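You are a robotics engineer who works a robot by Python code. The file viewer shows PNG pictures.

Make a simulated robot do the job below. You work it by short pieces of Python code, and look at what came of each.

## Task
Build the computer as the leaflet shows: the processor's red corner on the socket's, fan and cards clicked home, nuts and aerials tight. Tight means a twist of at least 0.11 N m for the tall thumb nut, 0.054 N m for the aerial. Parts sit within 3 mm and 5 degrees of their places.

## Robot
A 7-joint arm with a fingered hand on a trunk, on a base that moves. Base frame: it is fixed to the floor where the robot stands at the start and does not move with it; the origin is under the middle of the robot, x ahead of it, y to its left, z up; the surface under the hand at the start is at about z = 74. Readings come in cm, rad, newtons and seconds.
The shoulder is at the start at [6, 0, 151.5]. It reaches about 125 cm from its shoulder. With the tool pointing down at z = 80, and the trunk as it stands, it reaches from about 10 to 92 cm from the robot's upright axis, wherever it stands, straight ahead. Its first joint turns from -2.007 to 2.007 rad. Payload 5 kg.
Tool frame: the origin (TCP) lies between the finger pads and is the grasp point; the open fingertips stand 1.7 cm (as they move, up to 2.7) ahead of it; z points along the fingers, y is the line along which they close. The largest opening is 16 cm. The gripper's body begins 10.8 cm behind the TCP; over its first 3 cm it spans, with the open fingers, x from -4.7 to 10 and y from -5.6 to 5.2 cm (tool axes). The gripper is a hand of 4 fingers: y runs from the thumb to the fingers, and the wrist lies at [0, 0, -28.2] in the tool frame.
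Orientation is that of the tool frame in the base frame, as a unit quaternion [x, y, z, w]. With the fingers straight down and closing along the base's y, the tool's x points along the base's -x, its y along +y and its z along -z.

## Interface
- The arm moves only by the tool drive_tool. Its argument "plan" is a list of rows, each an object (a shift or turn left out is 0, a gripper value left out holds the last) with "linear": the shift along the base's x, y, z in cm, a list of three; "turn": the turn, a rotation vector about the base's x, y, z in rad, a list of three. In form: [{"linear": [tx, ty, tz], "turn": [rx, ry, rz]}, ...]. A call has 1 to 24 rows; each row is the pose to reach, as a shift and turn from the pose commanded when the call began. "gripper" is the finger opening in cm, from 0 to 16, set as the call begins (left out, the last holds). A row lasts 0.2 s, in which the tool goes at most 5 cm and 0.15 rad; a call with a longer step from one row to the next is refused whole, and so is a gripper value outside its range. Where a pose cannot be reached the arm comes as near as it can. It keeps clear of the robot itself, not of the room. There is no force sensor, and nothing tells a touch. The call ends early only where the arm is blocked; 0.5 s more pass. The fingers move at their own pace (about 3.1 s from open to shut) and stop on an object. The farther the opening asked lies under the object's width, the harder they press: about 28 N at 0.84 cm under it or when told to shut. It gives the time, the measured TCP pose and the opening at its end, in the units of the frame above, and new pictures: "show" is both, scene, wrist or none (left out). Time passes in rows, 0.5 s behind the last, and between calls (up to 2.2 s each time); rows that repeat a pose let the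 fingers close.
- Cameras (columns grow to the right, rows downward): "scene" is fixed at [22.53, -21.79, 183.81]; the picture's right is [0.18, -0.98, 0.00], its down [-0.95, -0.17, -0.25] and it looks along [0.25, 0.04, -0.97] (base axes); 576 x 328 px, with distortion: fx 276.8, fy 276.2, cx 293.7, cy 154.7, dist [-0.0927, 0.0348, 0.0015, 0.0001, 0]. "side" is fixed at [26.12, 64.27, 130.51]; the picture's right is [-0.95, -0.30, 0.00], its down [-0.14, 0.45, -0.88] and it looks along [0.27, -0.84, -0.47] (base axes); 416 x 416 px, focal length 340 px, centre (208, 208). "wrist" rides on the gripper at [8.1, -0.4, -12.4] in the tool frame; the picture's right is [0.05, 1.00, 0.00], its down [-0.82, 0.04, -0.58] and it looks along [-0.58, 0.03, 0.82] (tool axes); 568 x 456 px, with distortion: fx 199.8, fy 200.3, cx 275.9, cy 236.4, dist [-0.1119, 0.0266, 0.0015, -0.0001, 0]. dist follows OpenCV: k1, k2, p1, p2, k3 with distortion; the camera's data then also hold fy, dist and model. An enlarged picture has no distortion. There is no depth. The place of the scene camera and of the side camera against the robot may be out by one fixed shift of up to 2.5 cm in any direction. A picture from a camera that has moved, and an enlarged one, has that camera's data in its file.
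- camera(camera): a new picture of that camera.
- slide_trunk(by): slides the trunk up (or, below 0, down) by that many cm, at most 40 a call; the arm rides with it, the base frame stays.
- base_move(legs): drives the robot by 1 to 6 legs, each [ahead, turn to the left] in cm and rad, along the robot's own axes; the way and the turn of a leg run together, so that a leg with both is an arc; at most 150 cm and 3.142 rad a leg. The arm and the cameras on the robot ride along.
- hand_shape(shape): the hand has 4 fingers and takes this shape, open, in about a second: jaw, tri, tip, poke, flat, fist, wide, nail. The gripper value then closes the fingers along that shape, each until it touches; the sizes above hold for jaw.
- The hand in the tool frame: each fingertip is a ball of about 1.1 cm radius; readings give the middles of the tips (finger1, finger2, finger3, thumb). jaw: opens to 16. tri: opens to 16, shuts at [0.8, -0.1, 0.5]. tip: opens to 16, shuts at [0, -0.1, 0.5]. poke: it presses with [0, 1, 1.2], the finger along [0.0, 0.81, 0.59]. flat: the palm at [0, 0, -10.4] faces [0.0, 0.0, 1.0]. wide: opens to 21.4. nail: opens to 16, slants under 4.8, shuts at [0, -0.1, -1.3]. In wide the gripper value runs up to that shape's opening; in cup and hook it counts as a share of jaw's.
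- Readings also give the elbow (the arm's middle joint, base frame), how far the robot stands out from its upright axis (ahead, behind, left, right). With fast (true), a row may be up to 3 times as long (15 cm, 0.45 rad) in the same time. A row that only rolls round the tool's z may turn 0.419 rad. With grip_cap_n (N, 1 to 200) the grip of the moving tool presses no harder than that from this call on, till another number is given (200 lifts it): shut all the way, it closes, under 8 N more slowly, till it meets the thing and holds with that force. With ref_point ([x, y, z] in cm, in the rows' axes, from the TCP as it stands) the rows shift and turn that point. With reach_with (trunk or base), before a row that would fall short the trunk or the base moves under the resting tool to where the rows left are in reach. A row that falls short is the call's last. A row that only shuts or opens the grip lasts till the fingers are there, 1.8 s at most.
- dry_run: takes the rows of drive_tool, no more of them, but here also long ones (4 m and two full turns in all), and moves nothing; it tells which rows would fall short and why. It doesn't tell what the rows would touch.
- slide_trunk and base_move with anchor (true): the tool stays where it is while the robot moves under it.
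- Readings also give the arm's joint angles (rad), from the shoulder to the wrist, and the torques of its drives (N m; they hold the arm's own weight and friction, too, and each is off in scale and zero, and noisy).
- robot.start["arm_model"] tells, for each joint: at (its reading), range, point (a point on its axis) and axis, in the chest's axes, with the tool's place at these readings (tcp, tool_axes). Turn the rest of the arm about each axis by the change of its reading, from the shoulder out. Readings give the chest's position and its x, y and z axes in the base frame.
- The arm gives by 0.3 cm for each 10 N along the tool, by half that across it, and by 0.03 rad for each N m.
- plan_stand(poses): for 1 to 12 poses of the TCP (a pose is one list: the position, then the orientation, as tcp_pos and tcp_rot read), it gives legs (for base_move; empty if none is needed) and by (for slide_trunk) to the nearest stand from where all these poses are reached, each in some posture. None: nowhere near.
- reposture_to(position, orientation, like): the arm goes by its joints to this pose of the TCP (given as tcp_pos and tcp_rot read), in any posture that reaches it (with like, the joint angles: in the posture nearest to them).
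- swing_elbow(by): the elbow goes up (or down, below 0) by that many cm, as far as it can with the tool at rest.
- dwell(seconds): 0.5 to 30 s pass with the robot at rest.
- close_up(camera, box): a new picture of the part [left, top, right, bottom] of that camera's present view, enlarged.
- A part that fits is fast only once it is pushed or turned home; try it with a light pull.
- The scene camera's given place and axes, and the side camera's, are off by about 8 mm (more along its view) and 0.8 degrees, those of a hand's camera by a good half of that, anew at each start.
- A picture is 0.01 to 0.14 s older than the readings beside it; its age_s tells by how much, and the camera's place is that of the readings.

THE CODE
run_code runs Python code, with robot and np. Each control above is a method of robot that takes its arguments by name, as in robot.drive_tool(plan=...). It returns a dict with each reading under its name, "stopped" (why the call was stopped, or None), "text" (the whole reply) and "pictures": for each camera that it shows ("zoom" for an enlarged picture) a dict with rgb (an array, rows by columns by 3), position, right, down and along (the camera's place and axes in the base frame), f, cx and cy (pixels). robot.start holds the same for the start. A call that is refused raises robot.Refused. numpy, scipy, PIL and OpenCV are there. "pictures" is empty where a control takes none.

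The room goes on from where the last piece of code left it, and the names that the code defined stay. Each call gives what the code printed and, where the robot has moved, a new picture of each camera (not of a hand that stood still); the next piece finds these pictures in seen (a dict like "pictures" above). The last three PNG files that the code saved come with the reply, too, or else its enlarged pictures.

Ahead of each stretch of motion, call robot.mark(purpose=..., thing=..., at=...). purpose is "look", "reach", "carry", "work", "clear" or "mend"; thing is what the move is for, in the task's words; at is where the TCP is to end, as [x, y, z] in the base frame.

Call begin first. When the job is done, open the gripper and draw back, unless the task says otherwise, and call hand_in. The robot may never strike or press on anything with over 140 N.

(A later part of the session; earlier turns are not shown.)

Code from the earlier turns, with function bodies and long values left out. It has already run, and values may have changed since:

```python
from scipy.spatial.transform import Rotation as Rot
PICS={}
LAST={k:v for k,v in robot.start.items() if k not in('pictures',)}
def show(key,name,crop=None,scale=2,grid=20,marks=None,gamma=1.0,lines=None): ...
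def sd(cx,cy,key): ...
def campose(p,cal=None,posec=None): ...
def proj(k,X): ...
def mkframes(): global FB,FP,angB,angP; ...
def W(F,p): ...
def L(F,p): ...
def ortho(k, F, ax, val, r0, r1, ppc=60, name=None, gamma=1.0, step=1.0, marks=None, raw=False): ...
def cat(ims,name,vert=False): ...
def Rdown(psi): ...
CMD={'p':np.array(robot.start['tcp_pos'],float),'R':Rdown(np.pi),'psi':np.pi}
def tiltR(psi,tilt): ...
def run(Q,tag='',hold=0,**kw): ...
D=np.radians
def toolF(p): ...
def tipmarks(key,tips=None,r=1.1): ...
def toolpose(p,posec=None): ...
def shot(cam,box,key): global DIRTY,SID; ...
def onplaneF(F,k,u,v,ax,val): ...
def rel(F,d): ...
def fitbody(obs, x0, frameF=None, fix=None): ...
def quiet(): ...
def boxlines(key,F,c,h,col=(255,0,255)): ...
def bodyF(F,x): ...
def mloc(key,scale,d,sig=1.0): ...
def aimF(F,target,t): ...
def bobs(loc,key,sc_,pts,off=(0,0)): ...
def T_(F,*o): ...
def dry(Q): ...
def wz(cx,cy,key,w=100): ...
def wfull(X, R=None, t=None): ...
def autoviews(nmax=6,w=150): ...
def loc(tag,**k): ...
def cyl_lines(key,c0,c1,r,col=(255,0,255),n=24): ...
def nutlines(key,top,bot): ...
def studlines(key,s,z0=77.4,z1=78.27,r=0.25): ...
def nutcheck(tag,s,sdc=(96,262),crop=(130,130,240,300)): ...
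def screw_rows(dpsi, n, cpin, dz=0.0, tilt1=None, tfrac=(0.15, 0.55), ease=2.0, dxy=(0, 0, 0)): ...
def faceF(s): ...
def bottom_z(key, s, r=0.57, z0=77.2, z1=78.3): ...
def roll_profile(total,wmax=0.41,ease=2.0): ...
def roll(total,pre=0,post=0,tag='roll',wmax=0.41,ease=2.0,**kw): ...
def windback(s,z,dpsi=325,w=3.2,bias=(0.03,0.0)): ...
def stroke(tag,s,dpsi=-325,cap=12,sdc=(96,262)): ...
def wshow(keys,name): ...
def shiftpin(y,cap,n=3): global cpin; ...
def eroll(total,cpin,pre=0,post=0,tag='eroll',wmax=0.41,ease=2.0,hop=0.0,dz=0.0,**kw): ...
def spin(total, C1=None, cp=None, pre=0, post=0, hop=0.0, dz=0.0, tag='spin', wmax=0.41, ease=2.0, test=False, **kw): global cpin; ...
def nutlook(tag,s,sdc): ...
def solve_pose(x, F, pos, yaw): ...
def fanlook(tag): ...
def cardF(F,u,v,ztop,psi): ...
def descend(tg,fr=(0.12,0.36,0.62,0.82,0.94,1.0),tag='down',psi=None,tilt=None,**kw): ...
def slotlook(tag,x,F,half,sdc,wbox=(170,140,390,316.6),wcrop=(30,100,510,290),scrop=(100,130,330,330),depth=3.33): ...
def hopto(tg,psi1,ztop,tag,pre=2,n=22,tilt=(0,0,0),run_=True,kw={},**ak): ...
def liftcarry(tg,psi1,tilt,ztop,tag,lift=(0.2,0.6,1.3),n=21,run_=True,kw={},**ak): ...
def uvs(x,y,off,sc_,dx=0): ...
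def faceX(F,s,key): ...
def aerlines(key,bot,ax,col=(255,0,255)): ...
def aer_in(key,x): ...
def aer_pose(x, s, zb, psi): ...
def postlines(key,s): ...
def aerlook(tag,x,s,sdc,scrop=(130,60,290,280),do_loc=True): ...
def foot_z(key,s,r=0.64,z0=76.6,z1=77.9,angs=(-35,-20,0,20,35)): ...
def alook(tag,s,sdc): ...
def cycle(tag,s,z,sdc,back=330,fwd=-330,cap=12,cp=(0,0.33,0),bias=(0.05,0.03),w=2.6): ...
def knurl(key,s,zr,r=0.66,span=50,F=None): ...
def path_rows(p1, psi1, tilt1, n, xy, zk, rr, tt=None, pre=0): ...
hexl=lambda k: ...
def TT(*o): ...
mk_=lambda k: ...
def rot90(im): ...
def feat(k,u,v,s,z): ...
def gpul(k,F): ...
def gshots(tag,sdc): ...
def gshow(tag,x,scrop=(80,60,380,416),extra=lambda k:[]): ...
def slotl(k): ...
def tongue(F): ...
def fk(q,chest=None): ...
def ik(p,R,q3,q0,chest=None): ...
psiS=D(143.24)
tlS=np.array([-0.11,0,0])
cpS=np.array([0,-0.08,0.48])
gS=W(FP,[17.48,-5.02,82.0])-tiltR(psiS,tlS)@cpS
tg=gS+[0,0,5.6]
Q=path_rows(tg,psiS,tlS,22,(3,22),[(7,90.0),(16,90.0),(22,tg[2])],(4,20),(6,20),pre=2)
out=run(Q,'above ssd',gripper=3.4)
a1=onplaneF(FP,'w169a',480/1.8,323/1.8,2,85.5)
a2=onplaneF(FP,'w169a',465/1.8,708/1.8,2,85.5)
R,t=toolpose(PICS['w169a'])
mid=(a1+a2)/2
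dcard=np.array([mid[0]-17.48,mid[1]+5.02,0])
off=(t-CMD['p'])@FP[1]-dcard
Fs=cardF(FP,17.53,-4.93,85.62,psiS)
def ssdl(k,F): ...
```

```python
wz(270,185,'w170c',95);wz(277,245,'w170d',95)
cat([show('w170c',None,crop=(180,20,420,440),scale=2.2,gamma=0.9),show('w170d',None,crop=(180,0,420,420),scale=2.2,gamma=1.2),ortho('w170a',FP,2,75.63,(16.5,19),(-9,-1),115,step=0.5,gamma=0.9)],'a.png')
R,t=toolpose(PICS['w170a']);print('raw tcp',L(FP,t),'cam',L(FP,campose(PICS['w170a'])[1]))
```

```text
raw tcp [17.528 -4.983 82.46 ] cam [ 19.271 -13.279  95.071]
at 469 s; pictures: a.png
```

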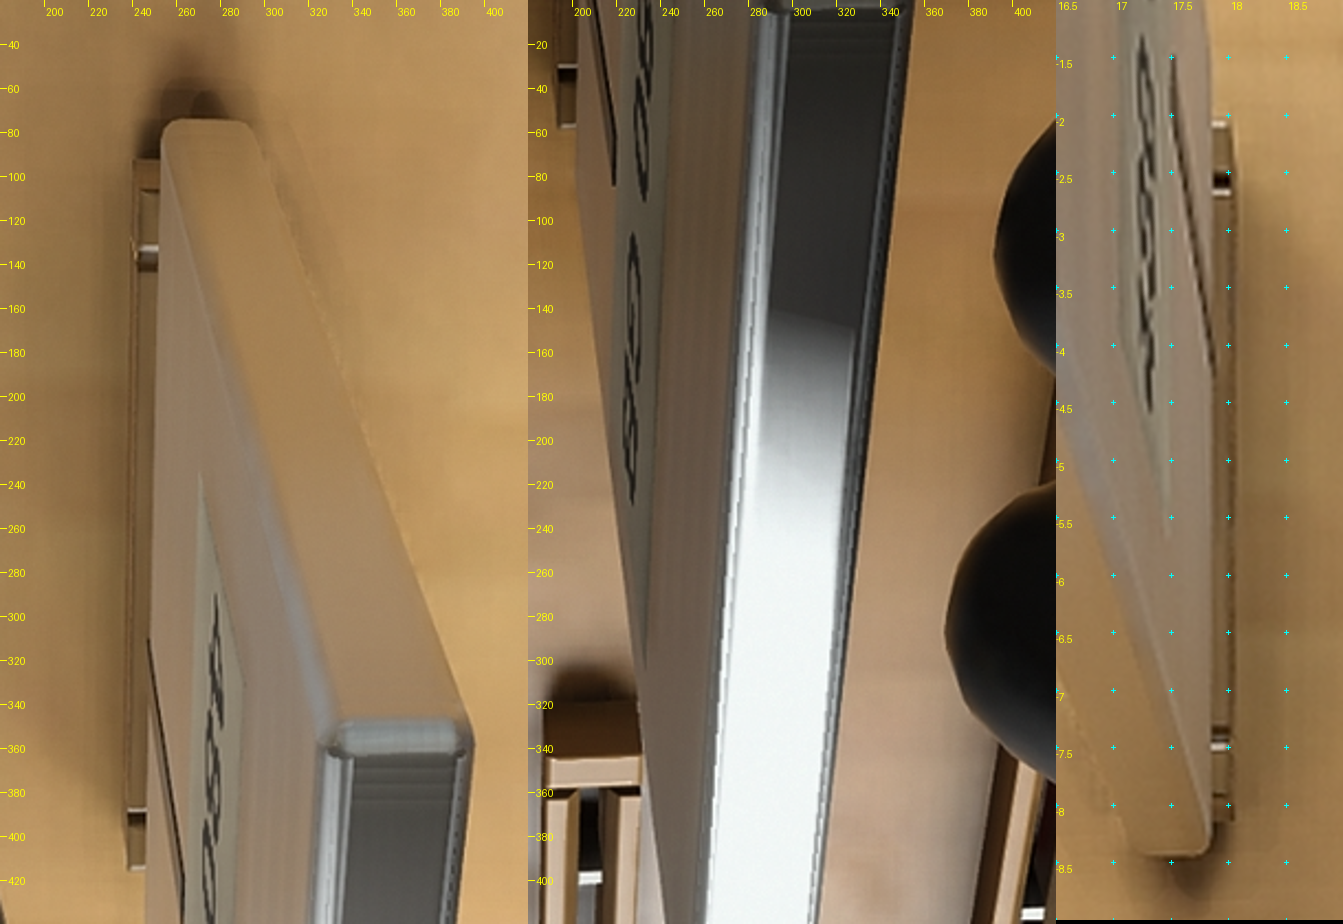

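```python
Fs=cardF(FP,17.51,-4.975,85.65,psiS)
wz(279,268,'w170e',95);show('w170e','c.png',crop=(180,200,400,420),scale=3,gamma=1.0)
f2=lambda k,u,v,s,off,ax,val:L(Fs,W(FP,onplaneF(FP,k,u/s+off[0],v/s+off[1],ax,val)))
sl={'tF':f2('w170c',401,738,2.2,(180,20),1,-8.43),'bF':f2('w170c',208,119,2.2,(180,20),2,75.74)}
print(sl)
run(np.array([np.r_[CMD['p'],CMD['psi'],CMD['tilt']]]),'grip ssd',hold=5,gripper=0,grip_cap_n=12)
def sshots(tag,sdc): wz(270,185,f'w{tag}c',95);wz(279,268,f'w{tag}e',95);sd(*sdc,f'sd{tag}a')
sshots('171',(296,193))
cat([show('w171c',None,crop=(180,20,420,440),scale=2.2,gamma=0.9),show('w171e',None,crop=(180,0,420,420),scale=2.2,gamma=1.0),show('sd171a',None,crop=(80,0,340,416),scale=2.2,gamma=0.8)],'a.png')
```

```text
{'tF': array([3.455, 0.   , 0.073]), 'bF': array([ 3.5  , -0.003,  9.91 ])}
t 471.5 stop None tcp [30.41, -45.06, 82.32] err [ 0.04   0.139 -0.166] rot err [0.008 0.    0.002] psi 143.2 gap 0.33
  tips [[2.93, 0.94, 0.61], [0.05, 1.01, 0.59], [-3.0, 1.1, 0.61], [-0.06, -1.43, 0.39]] 
  q [0.223, 1.906, -0.974, 1.784, -1.07, -1.22, -0.023] tau [-0.55, -36.63, -8.13, 9.23, 0.11, -0.09, -0.12] chest [0.0, 0.02, 151.75]
at 472 s; pictures: scene, wrist, side, c.png, a.png
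```

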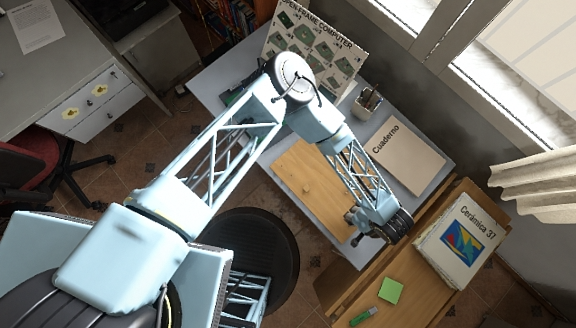

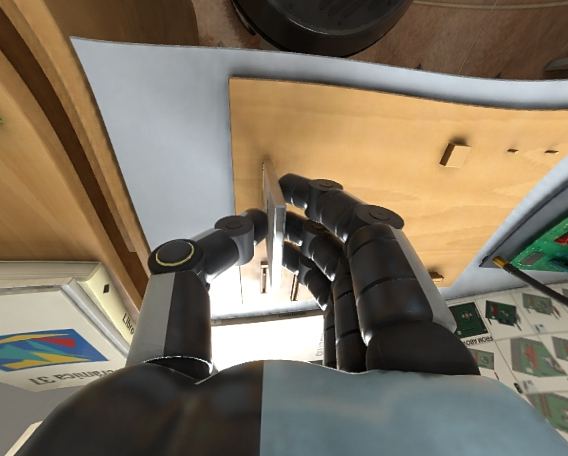

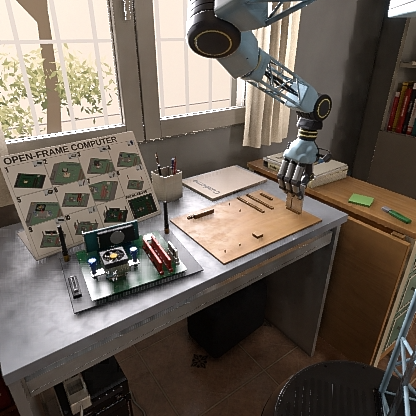

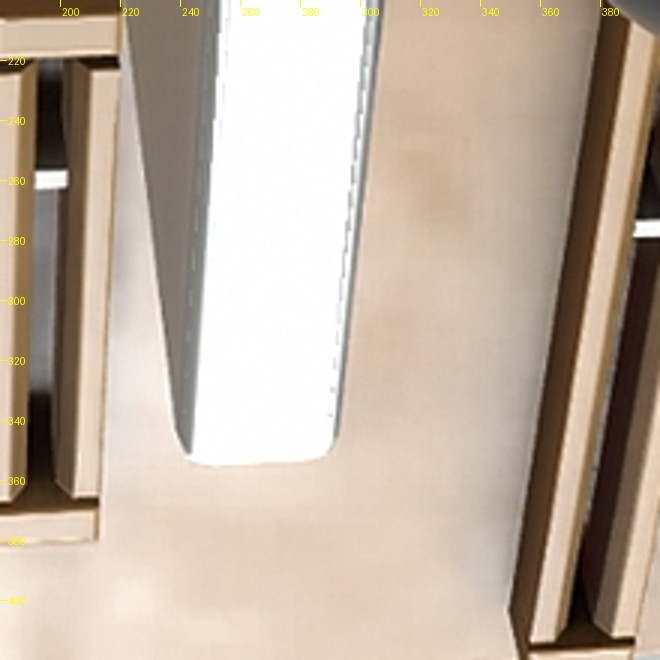

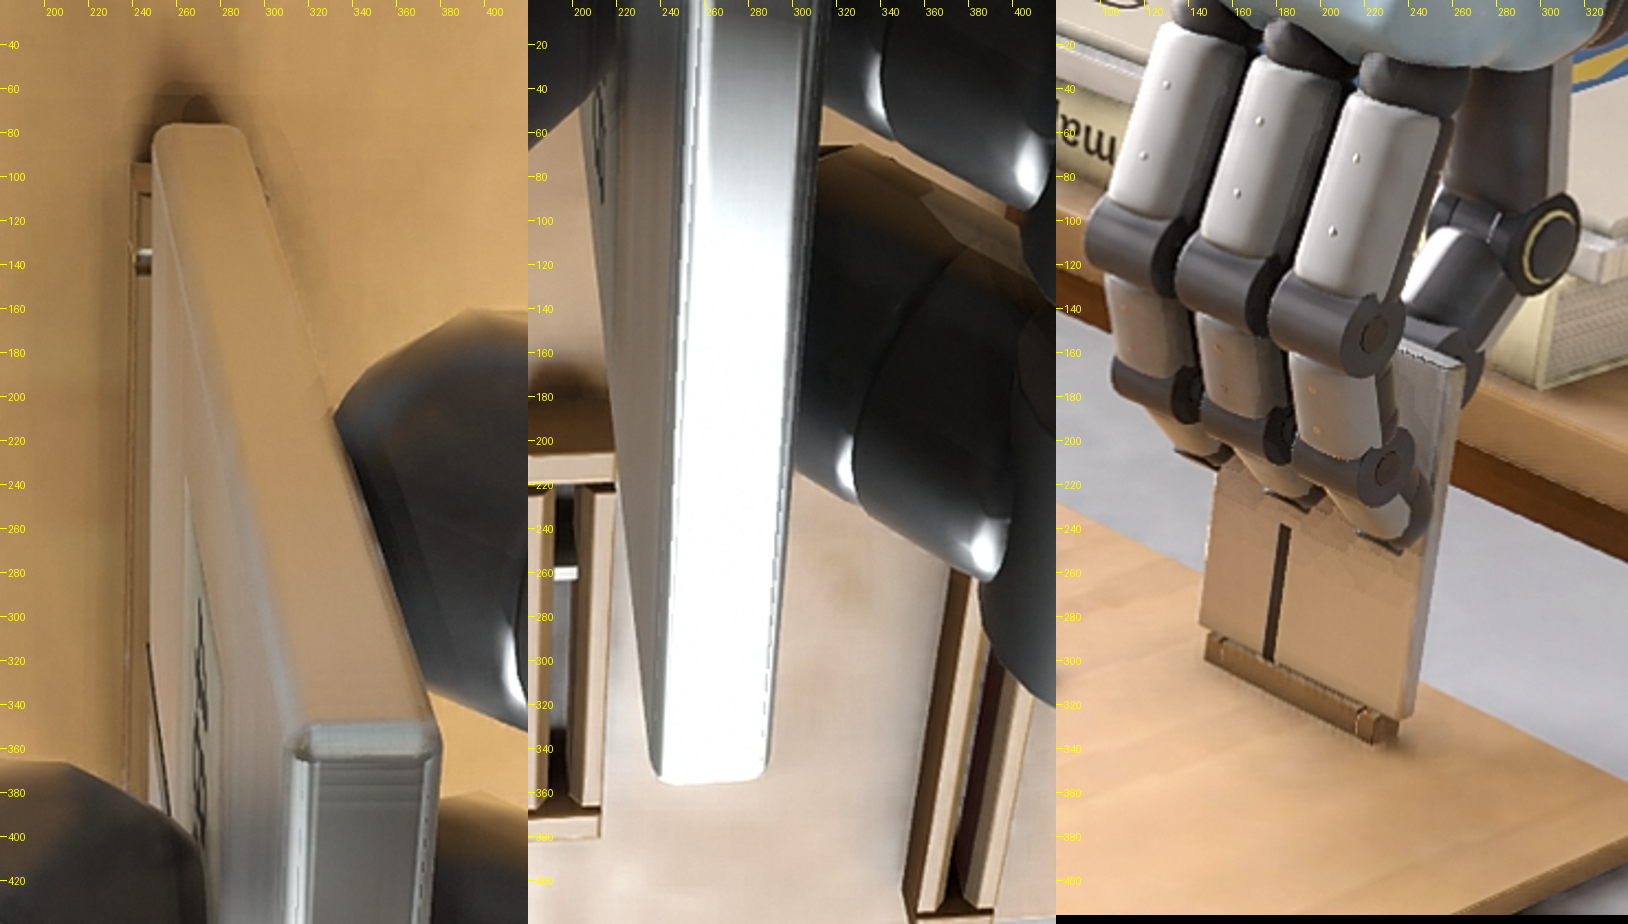

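```python
sl['tB']=f2('w170e',260,463,3,(180,200),2,85.62);print(sl)
Rt,tt=toolpose(PICS['w170c']);xs0=np.r_[(Fs[0]-tt)@Rt,Rot.from_matrix(Rt.T@Fs[1]).as_rotvec()];print(xs0)
def sfit(tag,tF,bF,tB,x0,extra=[]):
    O=bobs(sl,f'w{tag}c',2.2,{'tF':tF,'bF':bF},(180,20))+bobs(sl,f'w{tag}e',2.2,{'tB':tB},(180,0))+extra
    x,r=fitbody(O,x0,fix=[0.5,0.5,0.3,0.1,0.05,0.05]);print(x,np.round(r,1));return x
xs=sfit('171',(366,741),(199,124),(712-528,782),xs0)
psiS2=D(136.3);SL=[-14.785,-3.50]
p,ps,tl=solve_pose(xs,FB,[*SL,77.55+10.5],psiS2);print(p,np.degrees(ps),tl)
Q=path_rows(p,ps,tl,24,(2,21),[(7,90.2),(17,90.2),(24,p[2])],(5,18))
for q in Q:
    F=bodyF((q[:3],tiltR(q[3],q[4:])),xs);print(np.round(L(FB,q[:3]),1),np.round(L(FB,W(F,[0,0,10.5])),1))
dry(Q)
```

```text
{'tF': array([3.455, 0.   , 0.073]), 'bF': array([ 3.5  , -0.003,  9.91 ]), 'tB': array([-3.354, -0.022,  0.03 ])}
[ 0.003  0.383 -3.167  0.115 -0.004  0.002]
[-0.018  0.291 -3.168  0.106 -0.005 -0.014] [ 0.  -0.  -0.   0.  -0.  -0.  -0.  -0.2 -0.  -0.1 -0.  -0.3]
[77.346 12.906 84.869] 135.4703656616209 [-0.106  0.005  0.   ]
24 rows; max step 4.80 cm 0.011 rad
[59.6  2.6 82.9] [59.6  2.7 75.6]
[59.6  2.6 84. ] [59.6  2.7 76.7]
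[58.5  2.5 85.5] [58.5  2.6 78.2]
[56.1  2.4 87.2] [56.1  2.4 79.8]
[52.7  2.1 88.7] [52.7  2.1 81.4]
[48.   1.7 89.8] [48.   1.8 82.5]
[43.3  1.3 90.2] [43.4  1.4 82.9]
[38.7  0.9 90.2] [38.7  1.  82.9]
[34.   0.5 90.2] [34.1  0.6 82.9]
[29.4  0.1 90.2] [29.4  0.2 82.9]
[24.7 -0.3 90.2] [24.8 -0.2 82.9]
[20.1 -0.6 90.2] [20.1 -0.6 82.9]
[15.4 -1.  90.2] [15.5 -1.  82.9]
[10.8 -1.4 90.2] [10.8 -1.4 82.9]
[ 6.1 -1.8 90.2] [ 6.2 -1.8 82.9]
[ 1.5 -2.2 90.2] [ 1.5 -2.1 82.9]
[-3.2 -2.6 90.2] [-3.2 -2.5 82.9]
[-7.9 -3.  89.9] [-7.8 -2.9 82.6]
[-11.3  -3.2  89.1] [-11.3  -3.2  81.8]
[-13.7  -3.4  88.1] [-13.6  -3.4  80.8]
[-14.8  -3.5  87. ] [-14.8  -3.5  79.6]
[-14.8  -3.5  85.9] [-14.8  -3.5  78.6]
[-14.8  -3.5  85.2] [-14.8  -3.5  77.8]
[-14.8  -3.5  84.9] [-14.8  -3.5  77.6]
every row is in reach
at 472 s; pictures: scene, wrist, side
```

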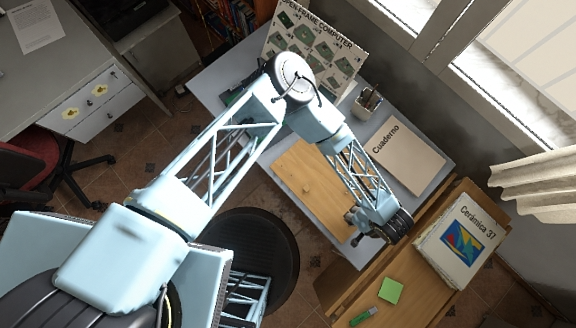

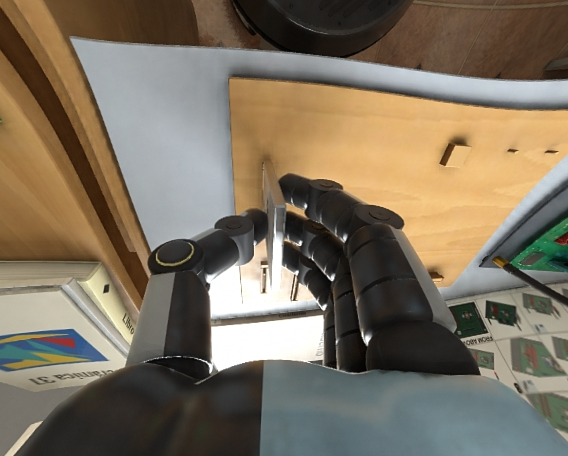

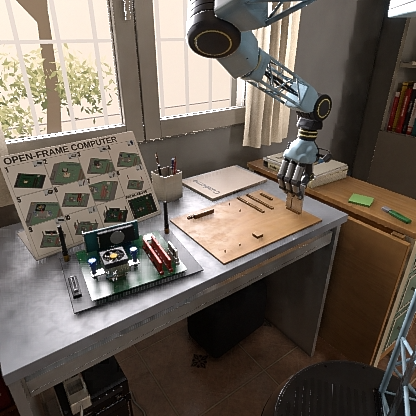

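```python
Q=path_rows(p,ps,tl,24,(2,21),[(8,91.0),(17,91.0),(24,p[2])],(5,18))
assert dry(Q)
robot.mark(purpose='carry',thing='SSD',at=[float(x) for x in p-[0,0,1.3]])
out=run(Q,'carry ssd');print([s for s in out['text'].split('\n') if 'reach' in s])
R,t=loc('w172');sshots('172',(75,270))
def sslot(k): return boxlines(k,FB,[SL[0],SL[1],76.4],[0.5,2.96,0.4],(255,128,0))
def ssdl(k,F): return boxlines(k,F,[0,0,4.96],[3.5,0.35,4.96],(0,255,255))+boxlines(k,F,[0,0,10.2],[2.27,0.1,0.28],(255,0,0))
def sshow(tag,x):
    F=bodyF(toolF(f'w{tag}c'),x);m=lambda k:[(*proj(k,W(F,sl[n])),n) for n in sl]
    cat([show(f'w{tag}c',None,crop=(180,20,420,440),scale=2.2,gamma=0.7,marks=m(f'w{tag}c'),lines=sslot(f'w{tag}c')),show(f'w{tag}e',None,crop=(180,0,420,420),scale=2.2,gamma=0.8,marks=m(f'w{tag}e')),show(f'sd{tag}a',None,crop=(80,0,340,416),scale=2.2,gamma=0.6,lines=ssdl(f'sd{tag}a',F)+sslot(f'sd{tag}a'))],'a.png');return F
def stongue(F): print('tongue ends',L(FB,W(F,[2.27,0,10.48])),L(FB,W(F,[-2.27,0,10.48])),'mid',L(FB,W(F,[0,0,10.48])),'rot',np.round(Rot.from_matrix(F[1]@Rdown(psiS2).T).as_rotvec()@FB[1],4))
stongue(sshow('172',xs))
```

```text
24 rows; max step 4.86 cm 0.011 rad
every row is in reach
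t 476.8 stop None tcp [77.45, 12.94, 84.95] err [0.104 0.034 0.081] rot err [ 0.005 -0.003  0.005] psi 135.5 gap 0.33
  tips [[2.93, 0.94, 0.61], [0.05, 1.01, 0.59], [-3.0, 1.1, 0.61], [-0.06, -1.43, 0.39]] 
  q [-0.628, 1.609, -0.728, 1.36, -1.583, -0.744, 1.552] tau [-1.85, -48.76, -7.01, -1.99, 0.29, -0.02, -0.11] chest [0.1, -0.0, 151.55]
[]
locate 36 dots rms 0.89 B: [-14.81   -3.618  84.919] true-cmd [ 0.021 -0.084  0.05 ] rot(B axes, mrad) [-1.6  4.5  4.5] corr [-0.028 -0.082 -0.075 -0.001  0.001  0.001]
tongue ends [-14.786  -5.865  77.623] [-14.807  -1.325  77.616] mid [-14.797  -3.595  77.62 ] rot [-0.002  0.004  0.004]
at 477 s; pictures: scene, wrist, side, a.png
```

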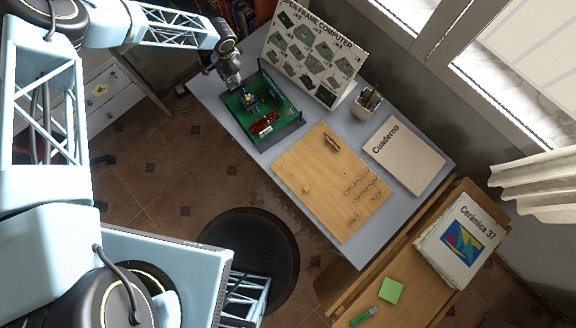

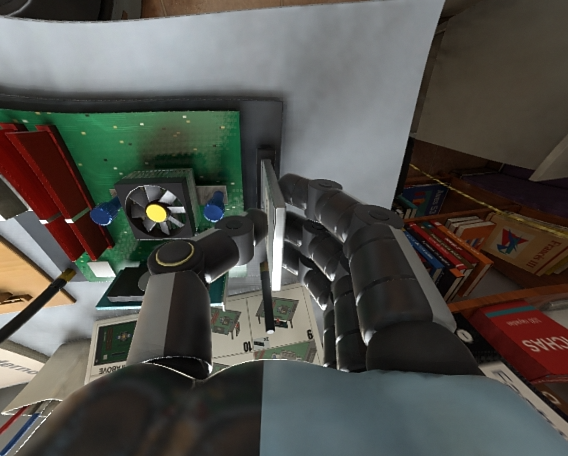

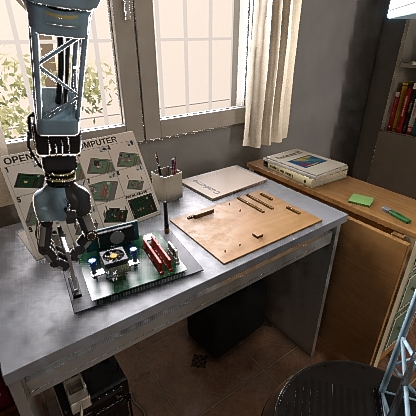

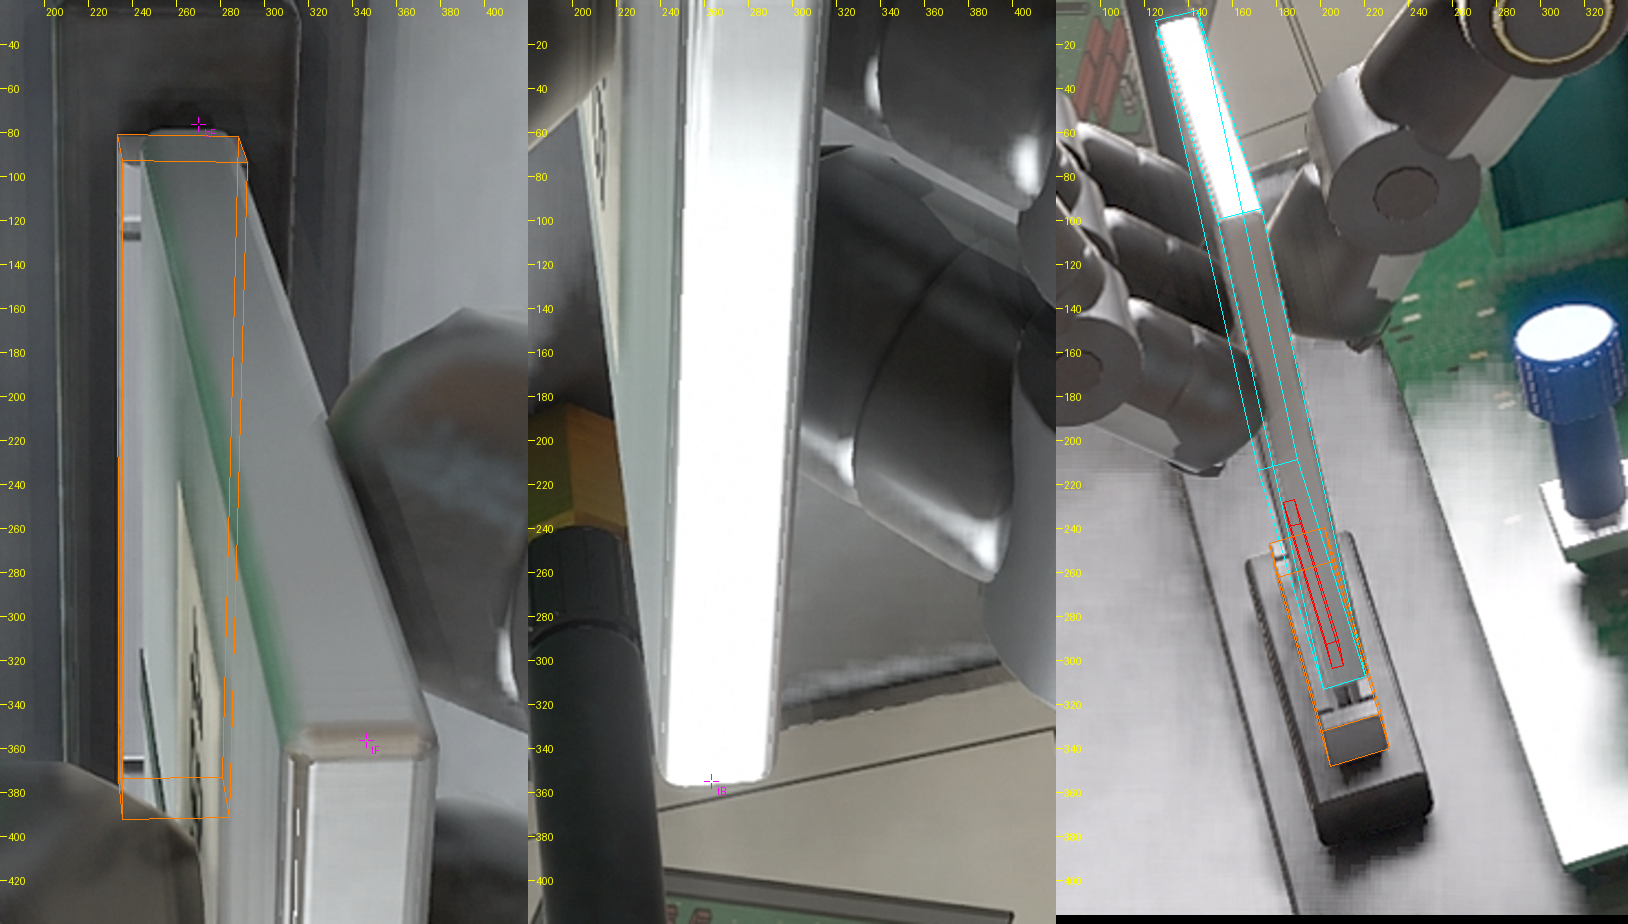

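```python
xs2=sfit('172',(363,742),(187,128),(718-528,785),xs)
F=bodyF(toolF('w172c'),xs2);stongue(F)
cat([show('sd172a',None,crop=(165,225,250,360),scale=7,gamma=0.6),show('sd172a',None,crop=(165,225,250,360),scale=7,gamma=0.6,lines=ssdl('sd172a',F)+sslot('sd172a'))],'a.png')
```

```text
[-0.02   0.303 -3.18   0.114 -0.007 -0.021] [ 0.   0.   0.   0.  -0.  -0.  -0.   0.  -0.   0.1 -0.  -0.1]
tongue ends [-14.702  -5.835  77.63 ] [-14.752  -1.295  77.635] mid [-14.727  -3.565  77.633] rot [ 0.001 -0.003  0.011]
at 477 s; pictures: a.png
```

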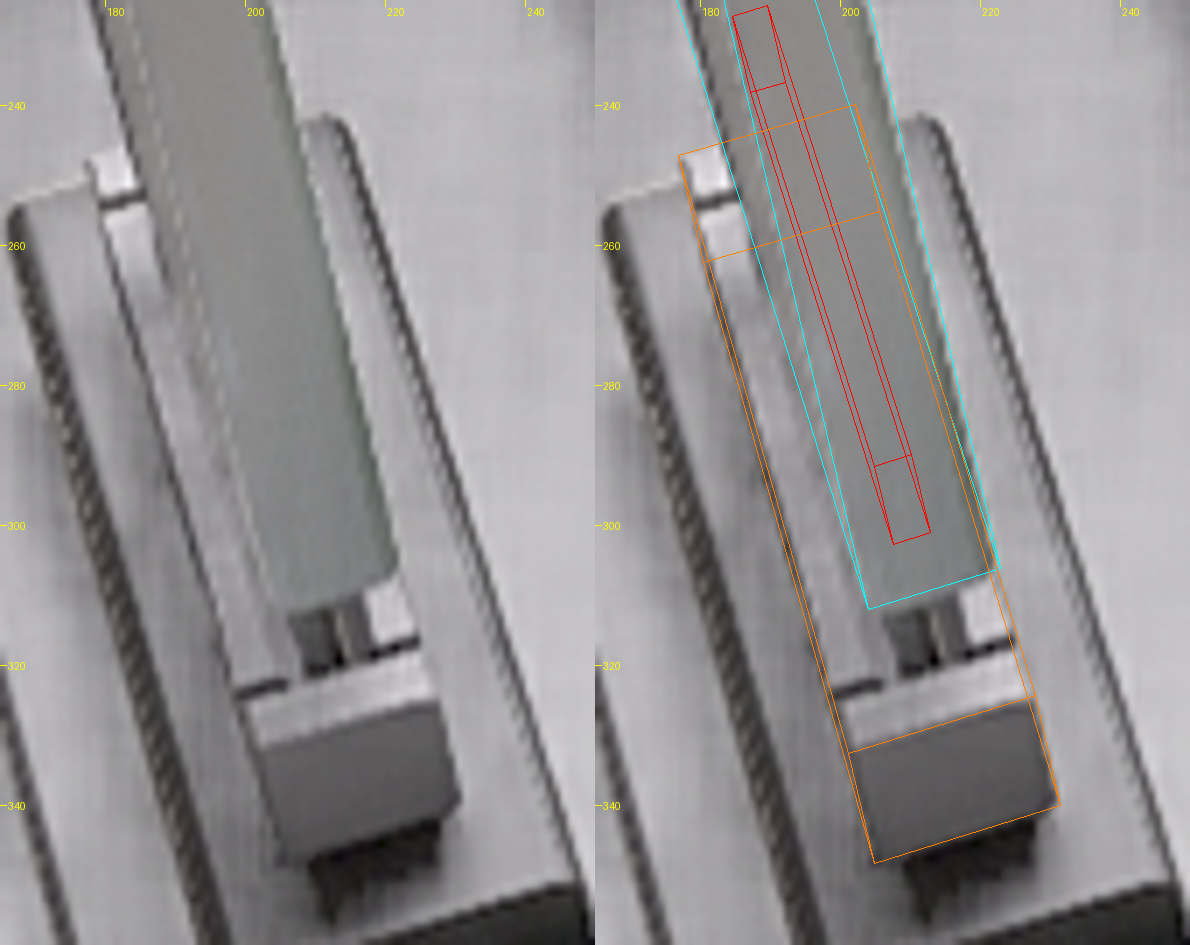

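```python
descend(rel(FB,[-0.05,0.05,-0.62]),fr=(0.2,0.55,0.85,1.0),psi=CMD['psi']-0.01,tag='ssd near')
R,t=loc('w173');sshots('173',(75,270))
F=sshow('173',xs2);stongue(F)
```

```text
t 477.8 stop None tcp [77.5, 13.05, 84.19] err [ 0.084  0.143 -0.059] rot err [ 0.003 -0.002  0.004] psi 134.9 gap 0.33
  tips [[2.93, 0.94, 0.61], [0.05, 1.01, 0.59], [-3.0, 1.1, 0.61], [-0.06, -1.43, 0.39]] 
  q [-0.625, 1.623, -0.726, 1.344, -1.583, -0.738, 1.567] tau [-1.47, -50.31, -6.61, 0.39, 0.32, 0.06, -0.24] chest [0.1, -0.0, 151.55]
locate 26 dots rms 0.87 B: [-14.864  -3.611  84.19 ] true-cmd [ 0.018 -0.126 -0.058] rot(B axes, mrad) [-1.7  3.4  5.8] corr [ 0.022 -0.056 -0.025 -0.001 -0.    -0.001]
tongue ends [-14.766  -5.829  76.902] [-14.777  -1.289  76.906] mid [-14.772  -3.559  76.904] rot [ 0.001 -0.004  0.002]
at 478 s; pictures: scene, wrist, side, a.png
```

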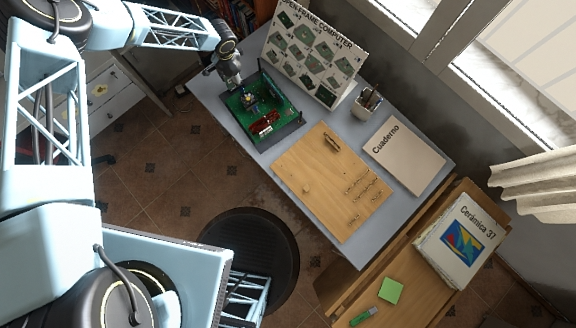

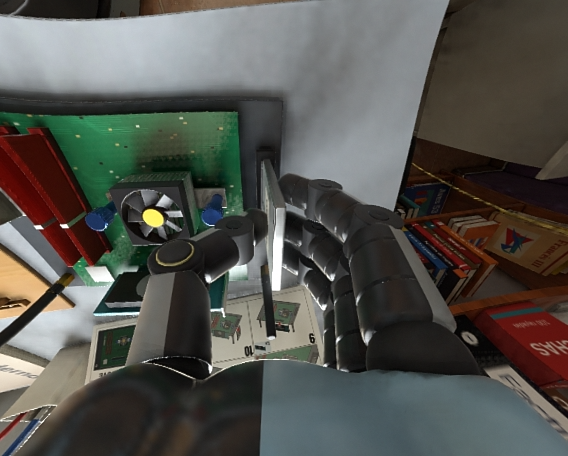

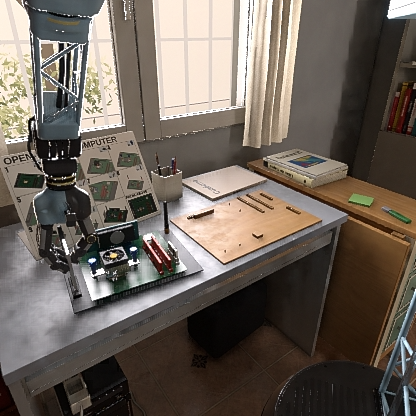

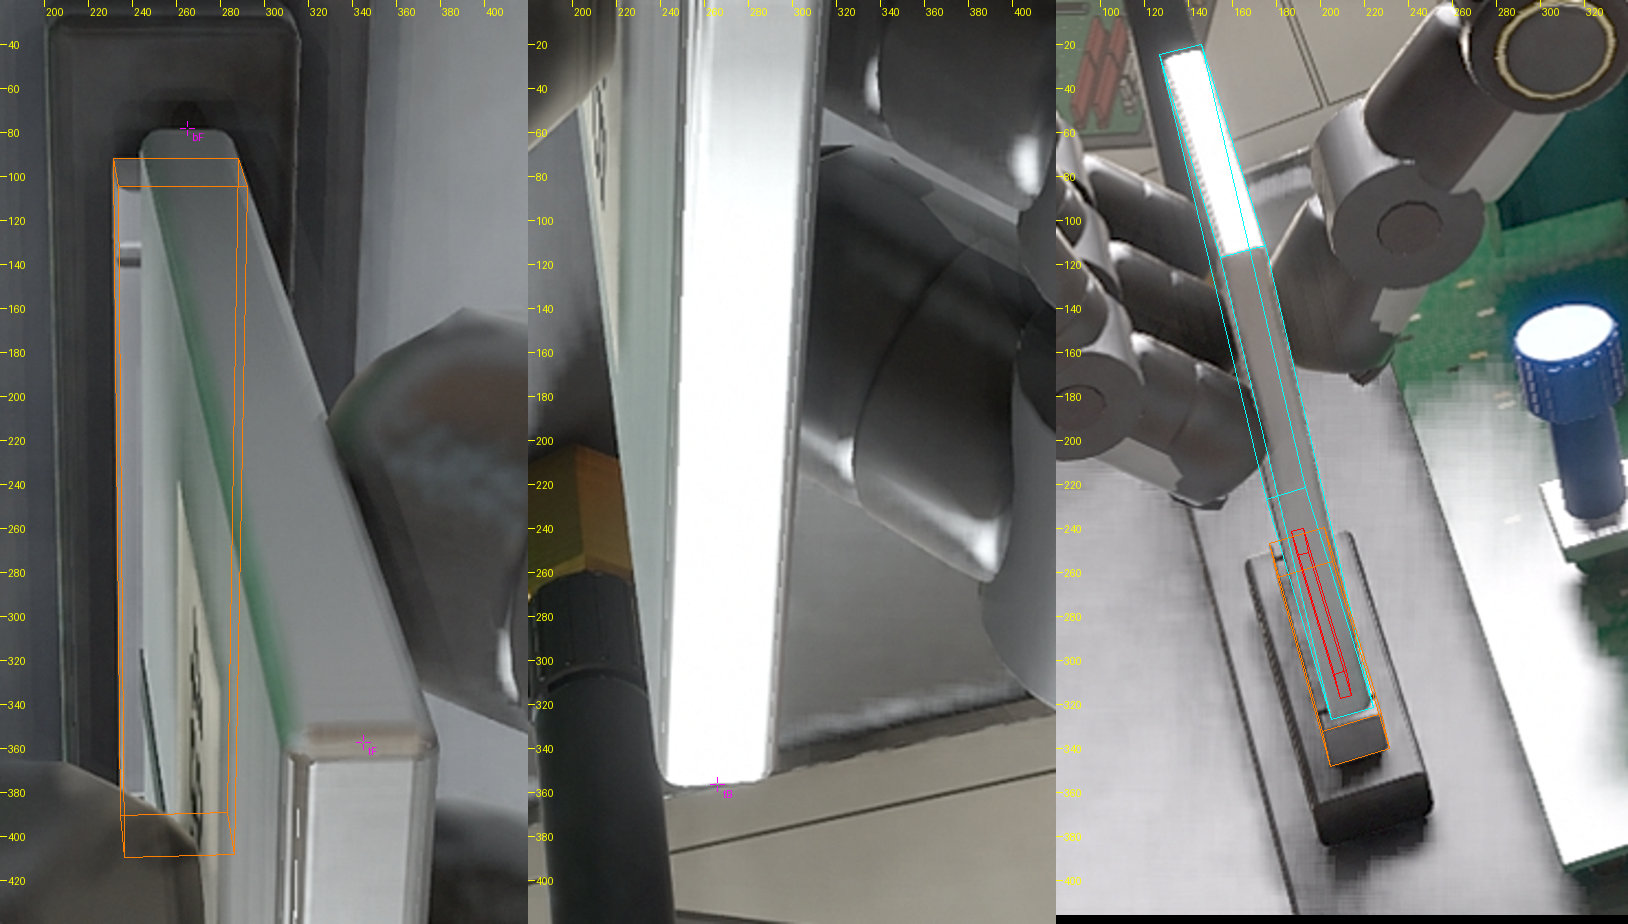

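```python
descend(rel(FB,[0.0,0.06,-0.72]),fr=(0.1,0.35,0.62,0.87,1.0),tag='ssd in')
R,t=loc('w174');sshots('174',(75,270))
F=sshow('174',xs2);stongue(F)
```

```text
t 479.1 stop None tcp [77.59, 12.91, 83.68] err [0.13  0.044 0.151] rot err [ 0.003 -0.002  0.006] psi 134.9 gap 0.37
  tips [[2.93, 0.94, 0.61], [0.05, 1.01, 0.59], [-3.0, 1.1, 0.61], [-0.06, -1.43, 0.39]] 
  q [-0.621, 1.632, -0.724, 1.332, -1.581, -0.737, 1.569] tau [-1.86, -47.96, -5.57, -0.26, 0.25, -0.06, -0.14] chest [0.06, -0.0, 151.56]
locate 34 dots rms 0.74 B: [-14.892  -3.558  83.671] true-cmd [-0.01  -0.133  0.142] rot(B axes, mrad) [-2.3  3.8  6. ] corr [-0.072  0.015  0.081 -0.002  0.     0.002]
tongue ends [-14.797  -5.781  76.385] [-14.809  -1.241  76.386] mid [-14.803  -3.511  76.385] rot [ 0.    -0.004  0.003]
at 479 s; pictures: scene, wrist, side, a.png
```

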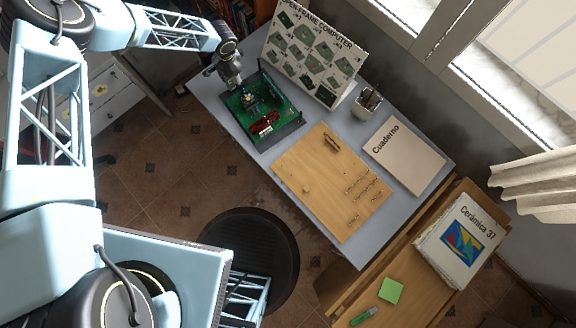

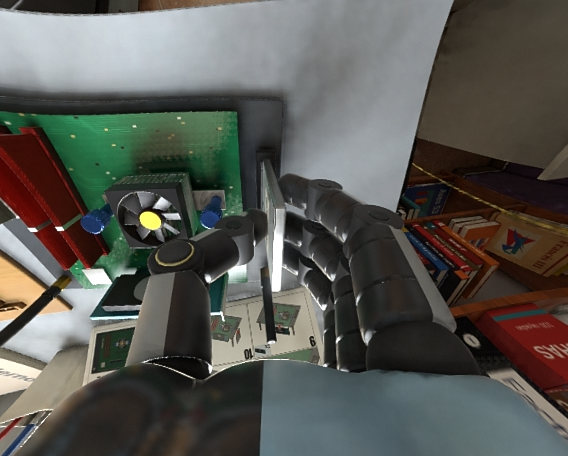

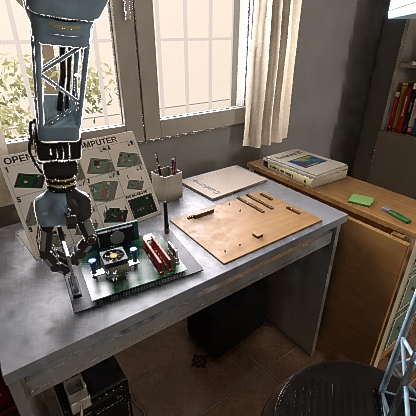

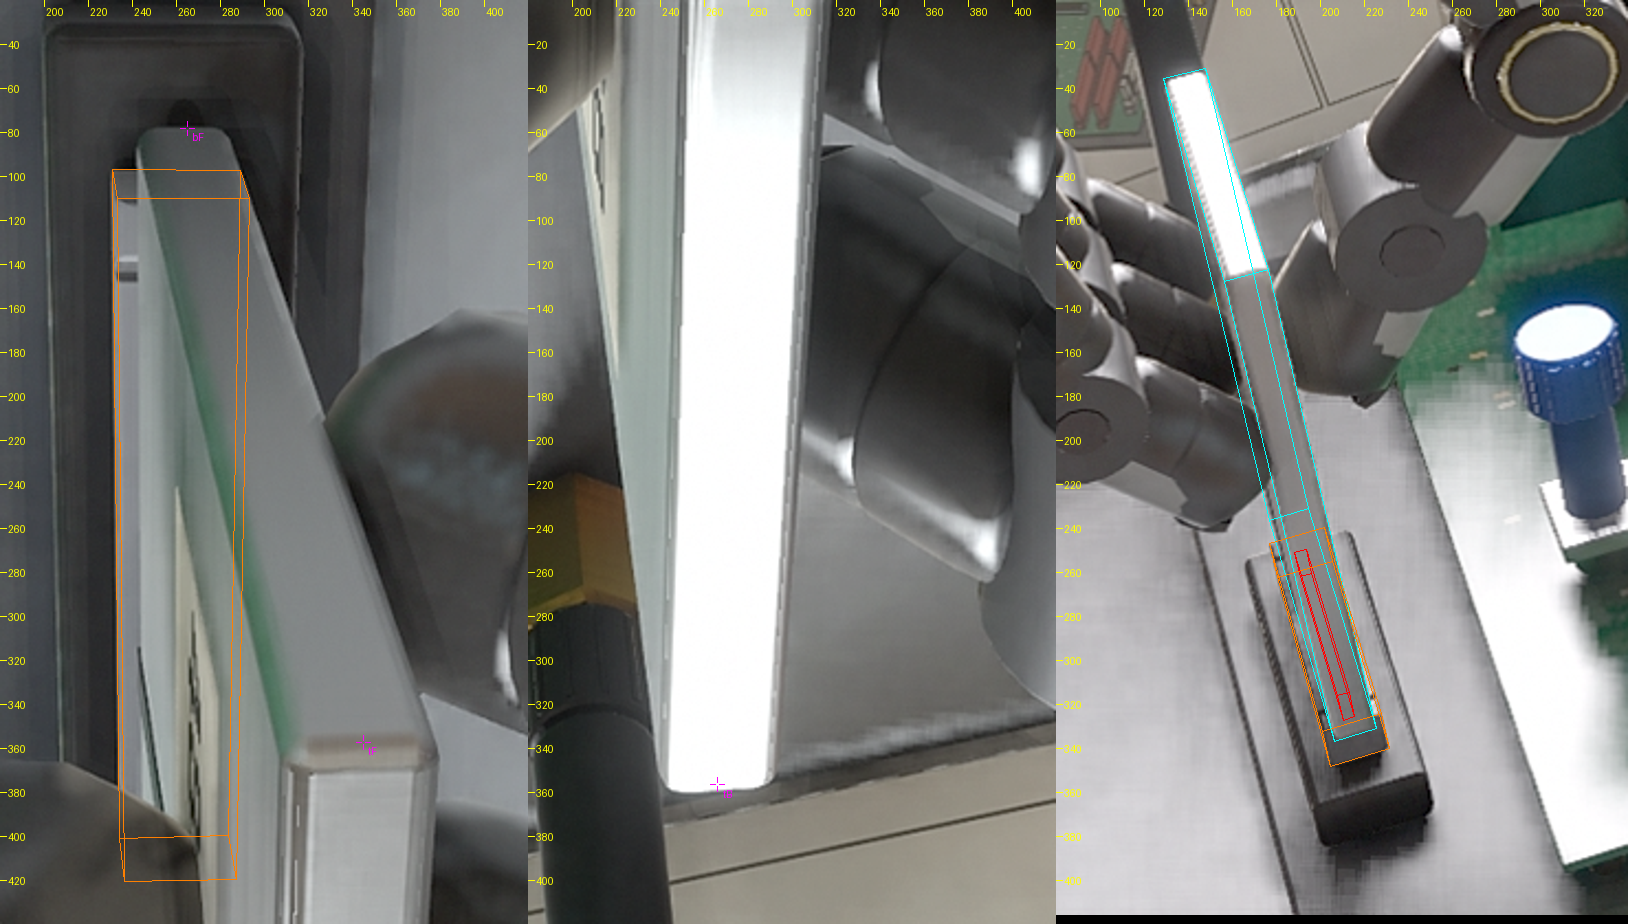

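```python
xs3=sfit('174',(361,752),(183,127),(718-528,790),xs2)
F=bodyF(toolF('w174c'),xs3);stongue(F);print('top',L(FB,F[0]),'home top',85.65+1.17)
assert L(FB,F[0])[2]<87.25
robot.mark(purpose='work',thing='SSD',at=[float(x) for x in rel(FB,[0,0,-0.2])])
Q=np.array([np.r_[rel(FB,np.array([0.08,-0.03,-1.3])*f),CMD['psi'],CMD['tilt']] for f in (0,0,0.1,0.3,0.52,0.74,0.92,1,1)])
assert dry(Q)
out=run(Q,'press ssd',gripper=0,grip_cap_n=28);print([s for s in out['text'].split('\n') if 'reach' in s])
R,t=loc('w175');sshots('175',(75,270))
F=sshow('175',xs3);stongue(F)
```

```text
[-0.044  0.3   -3.211  0.116 -0.003 -0.023] [ 0.  -0.   0.   0.  -0.  -0.  -0.  -0.  -0.1  0.   0.1 -0. ]
tongue ends [-14.765  -5.801  76.424] [-14.785  -1.261  76.406] mid [-14.775  -3.531  76.415] rot [-0.004 -0.006  0.004]
top [-14.836  -3.49   86.895] home top 86.82000000000001
every row is in reach
t 481.0 stop None tcp [77.6, 12.89, 83.35] err [0.217 0.061 1.121] rot err [ 0.004 -0.005  0.006] psi 134.9 gap 0.48
  tips [[2.98, 0.92, 0.6], [0.05, 1.01, 0.59], [-3.01, 1.17, 0.55], [0.0, -1.41, 0.34]] 
  q [-0.618, 1.637, -0.723, 1.323, -1.581, -0.733, 1.571] tau [0.12, -34.17, -0.1, -0.33, 0.52, 0.71, -0.03] chest [-0.26, -0.05, 151.63]
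[]
locate 39 dots rms 0.88 B: [-14.823  -3.538  83.427] true-cmd [-0.021 -0.084  1.199] rot(B axes, mrad) [0.4 5.6 6.6] corr [-0.053  0.033 -0.098  0.     0.     0.   ]
tongue ends [-14.708  -5.762  76.174] [-14.731  -1.222  76.168] mid [-14.719  -3.492  76.171] rot [-0.001 -0.004  0.005]
at 481 s; pictures: scene, wrist, side, a.png
```

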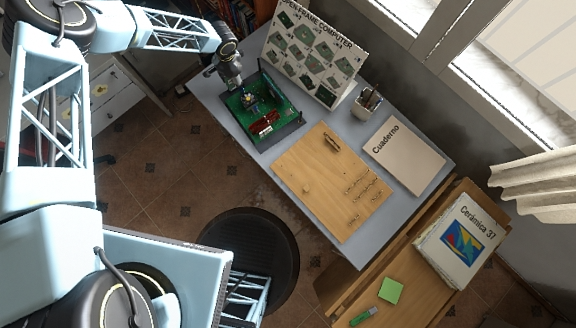

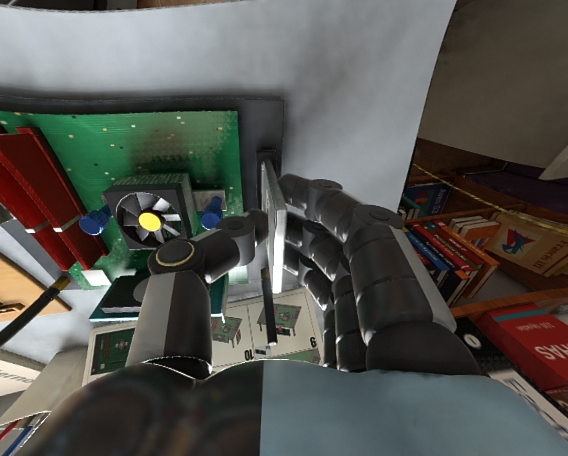

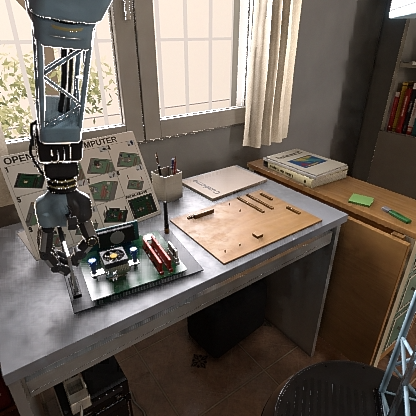

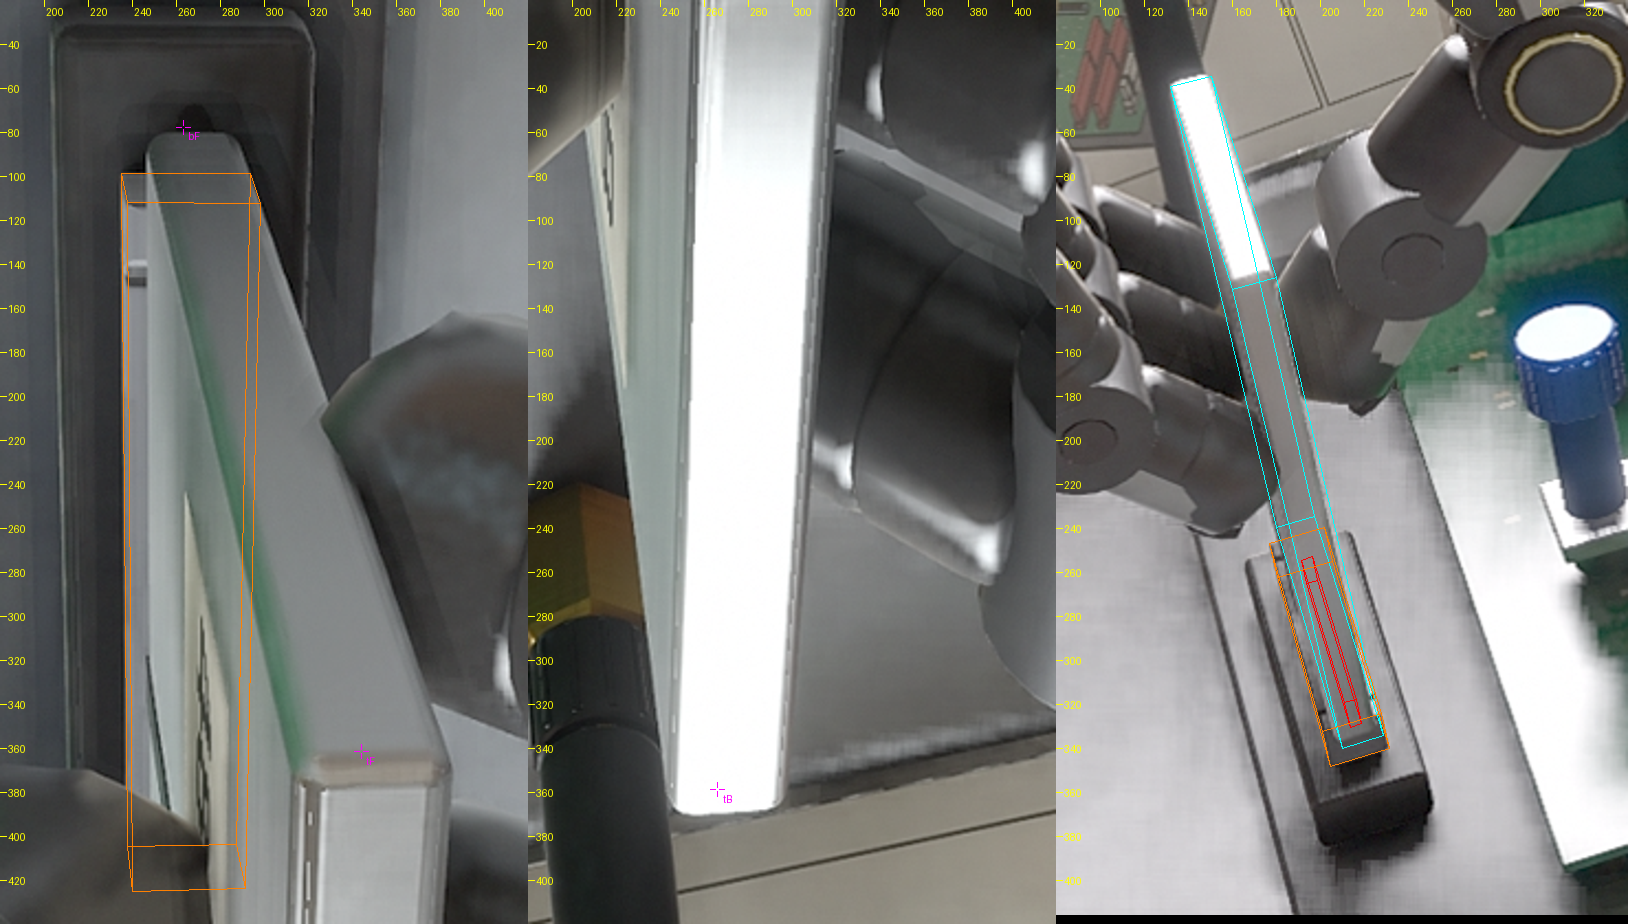

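```python
xs4=sfit('175',(373,768),(194,132),(728-528,814),xs3)
F=bodyF(toolF('w175c'),xs4);stongue(F);print('top',L(FB,F[0]),'home top',85.65+1.17)
def sideprof(keys,name): 
    cat([ortho(k,FB,1,-7.0,(-16,-13.5),(75.8,78.3),170,step=0.5,gamma=0.6) for k in keys],name)
sideprof(['sd173a','sd174a','sd175a'],'b.png')
```

```text
[-0.025  0.35  -3.389  0.112 -0.003 -0.024] [ 0.   0.  -0.   0.  -0.  -0.   0.   0.1 -0.6 -0.  -0.  -0. ]
tongue ends [-14.78   -5.772  76.355] [-14.808  -1.232  76.352] mid [-14.794  -3.502  76.354] rot [-0.001  0.     0.006]
top [-14.792  -3.496  86.834] home top 86.82000000000001
at 481 s; pictures: b.png
```

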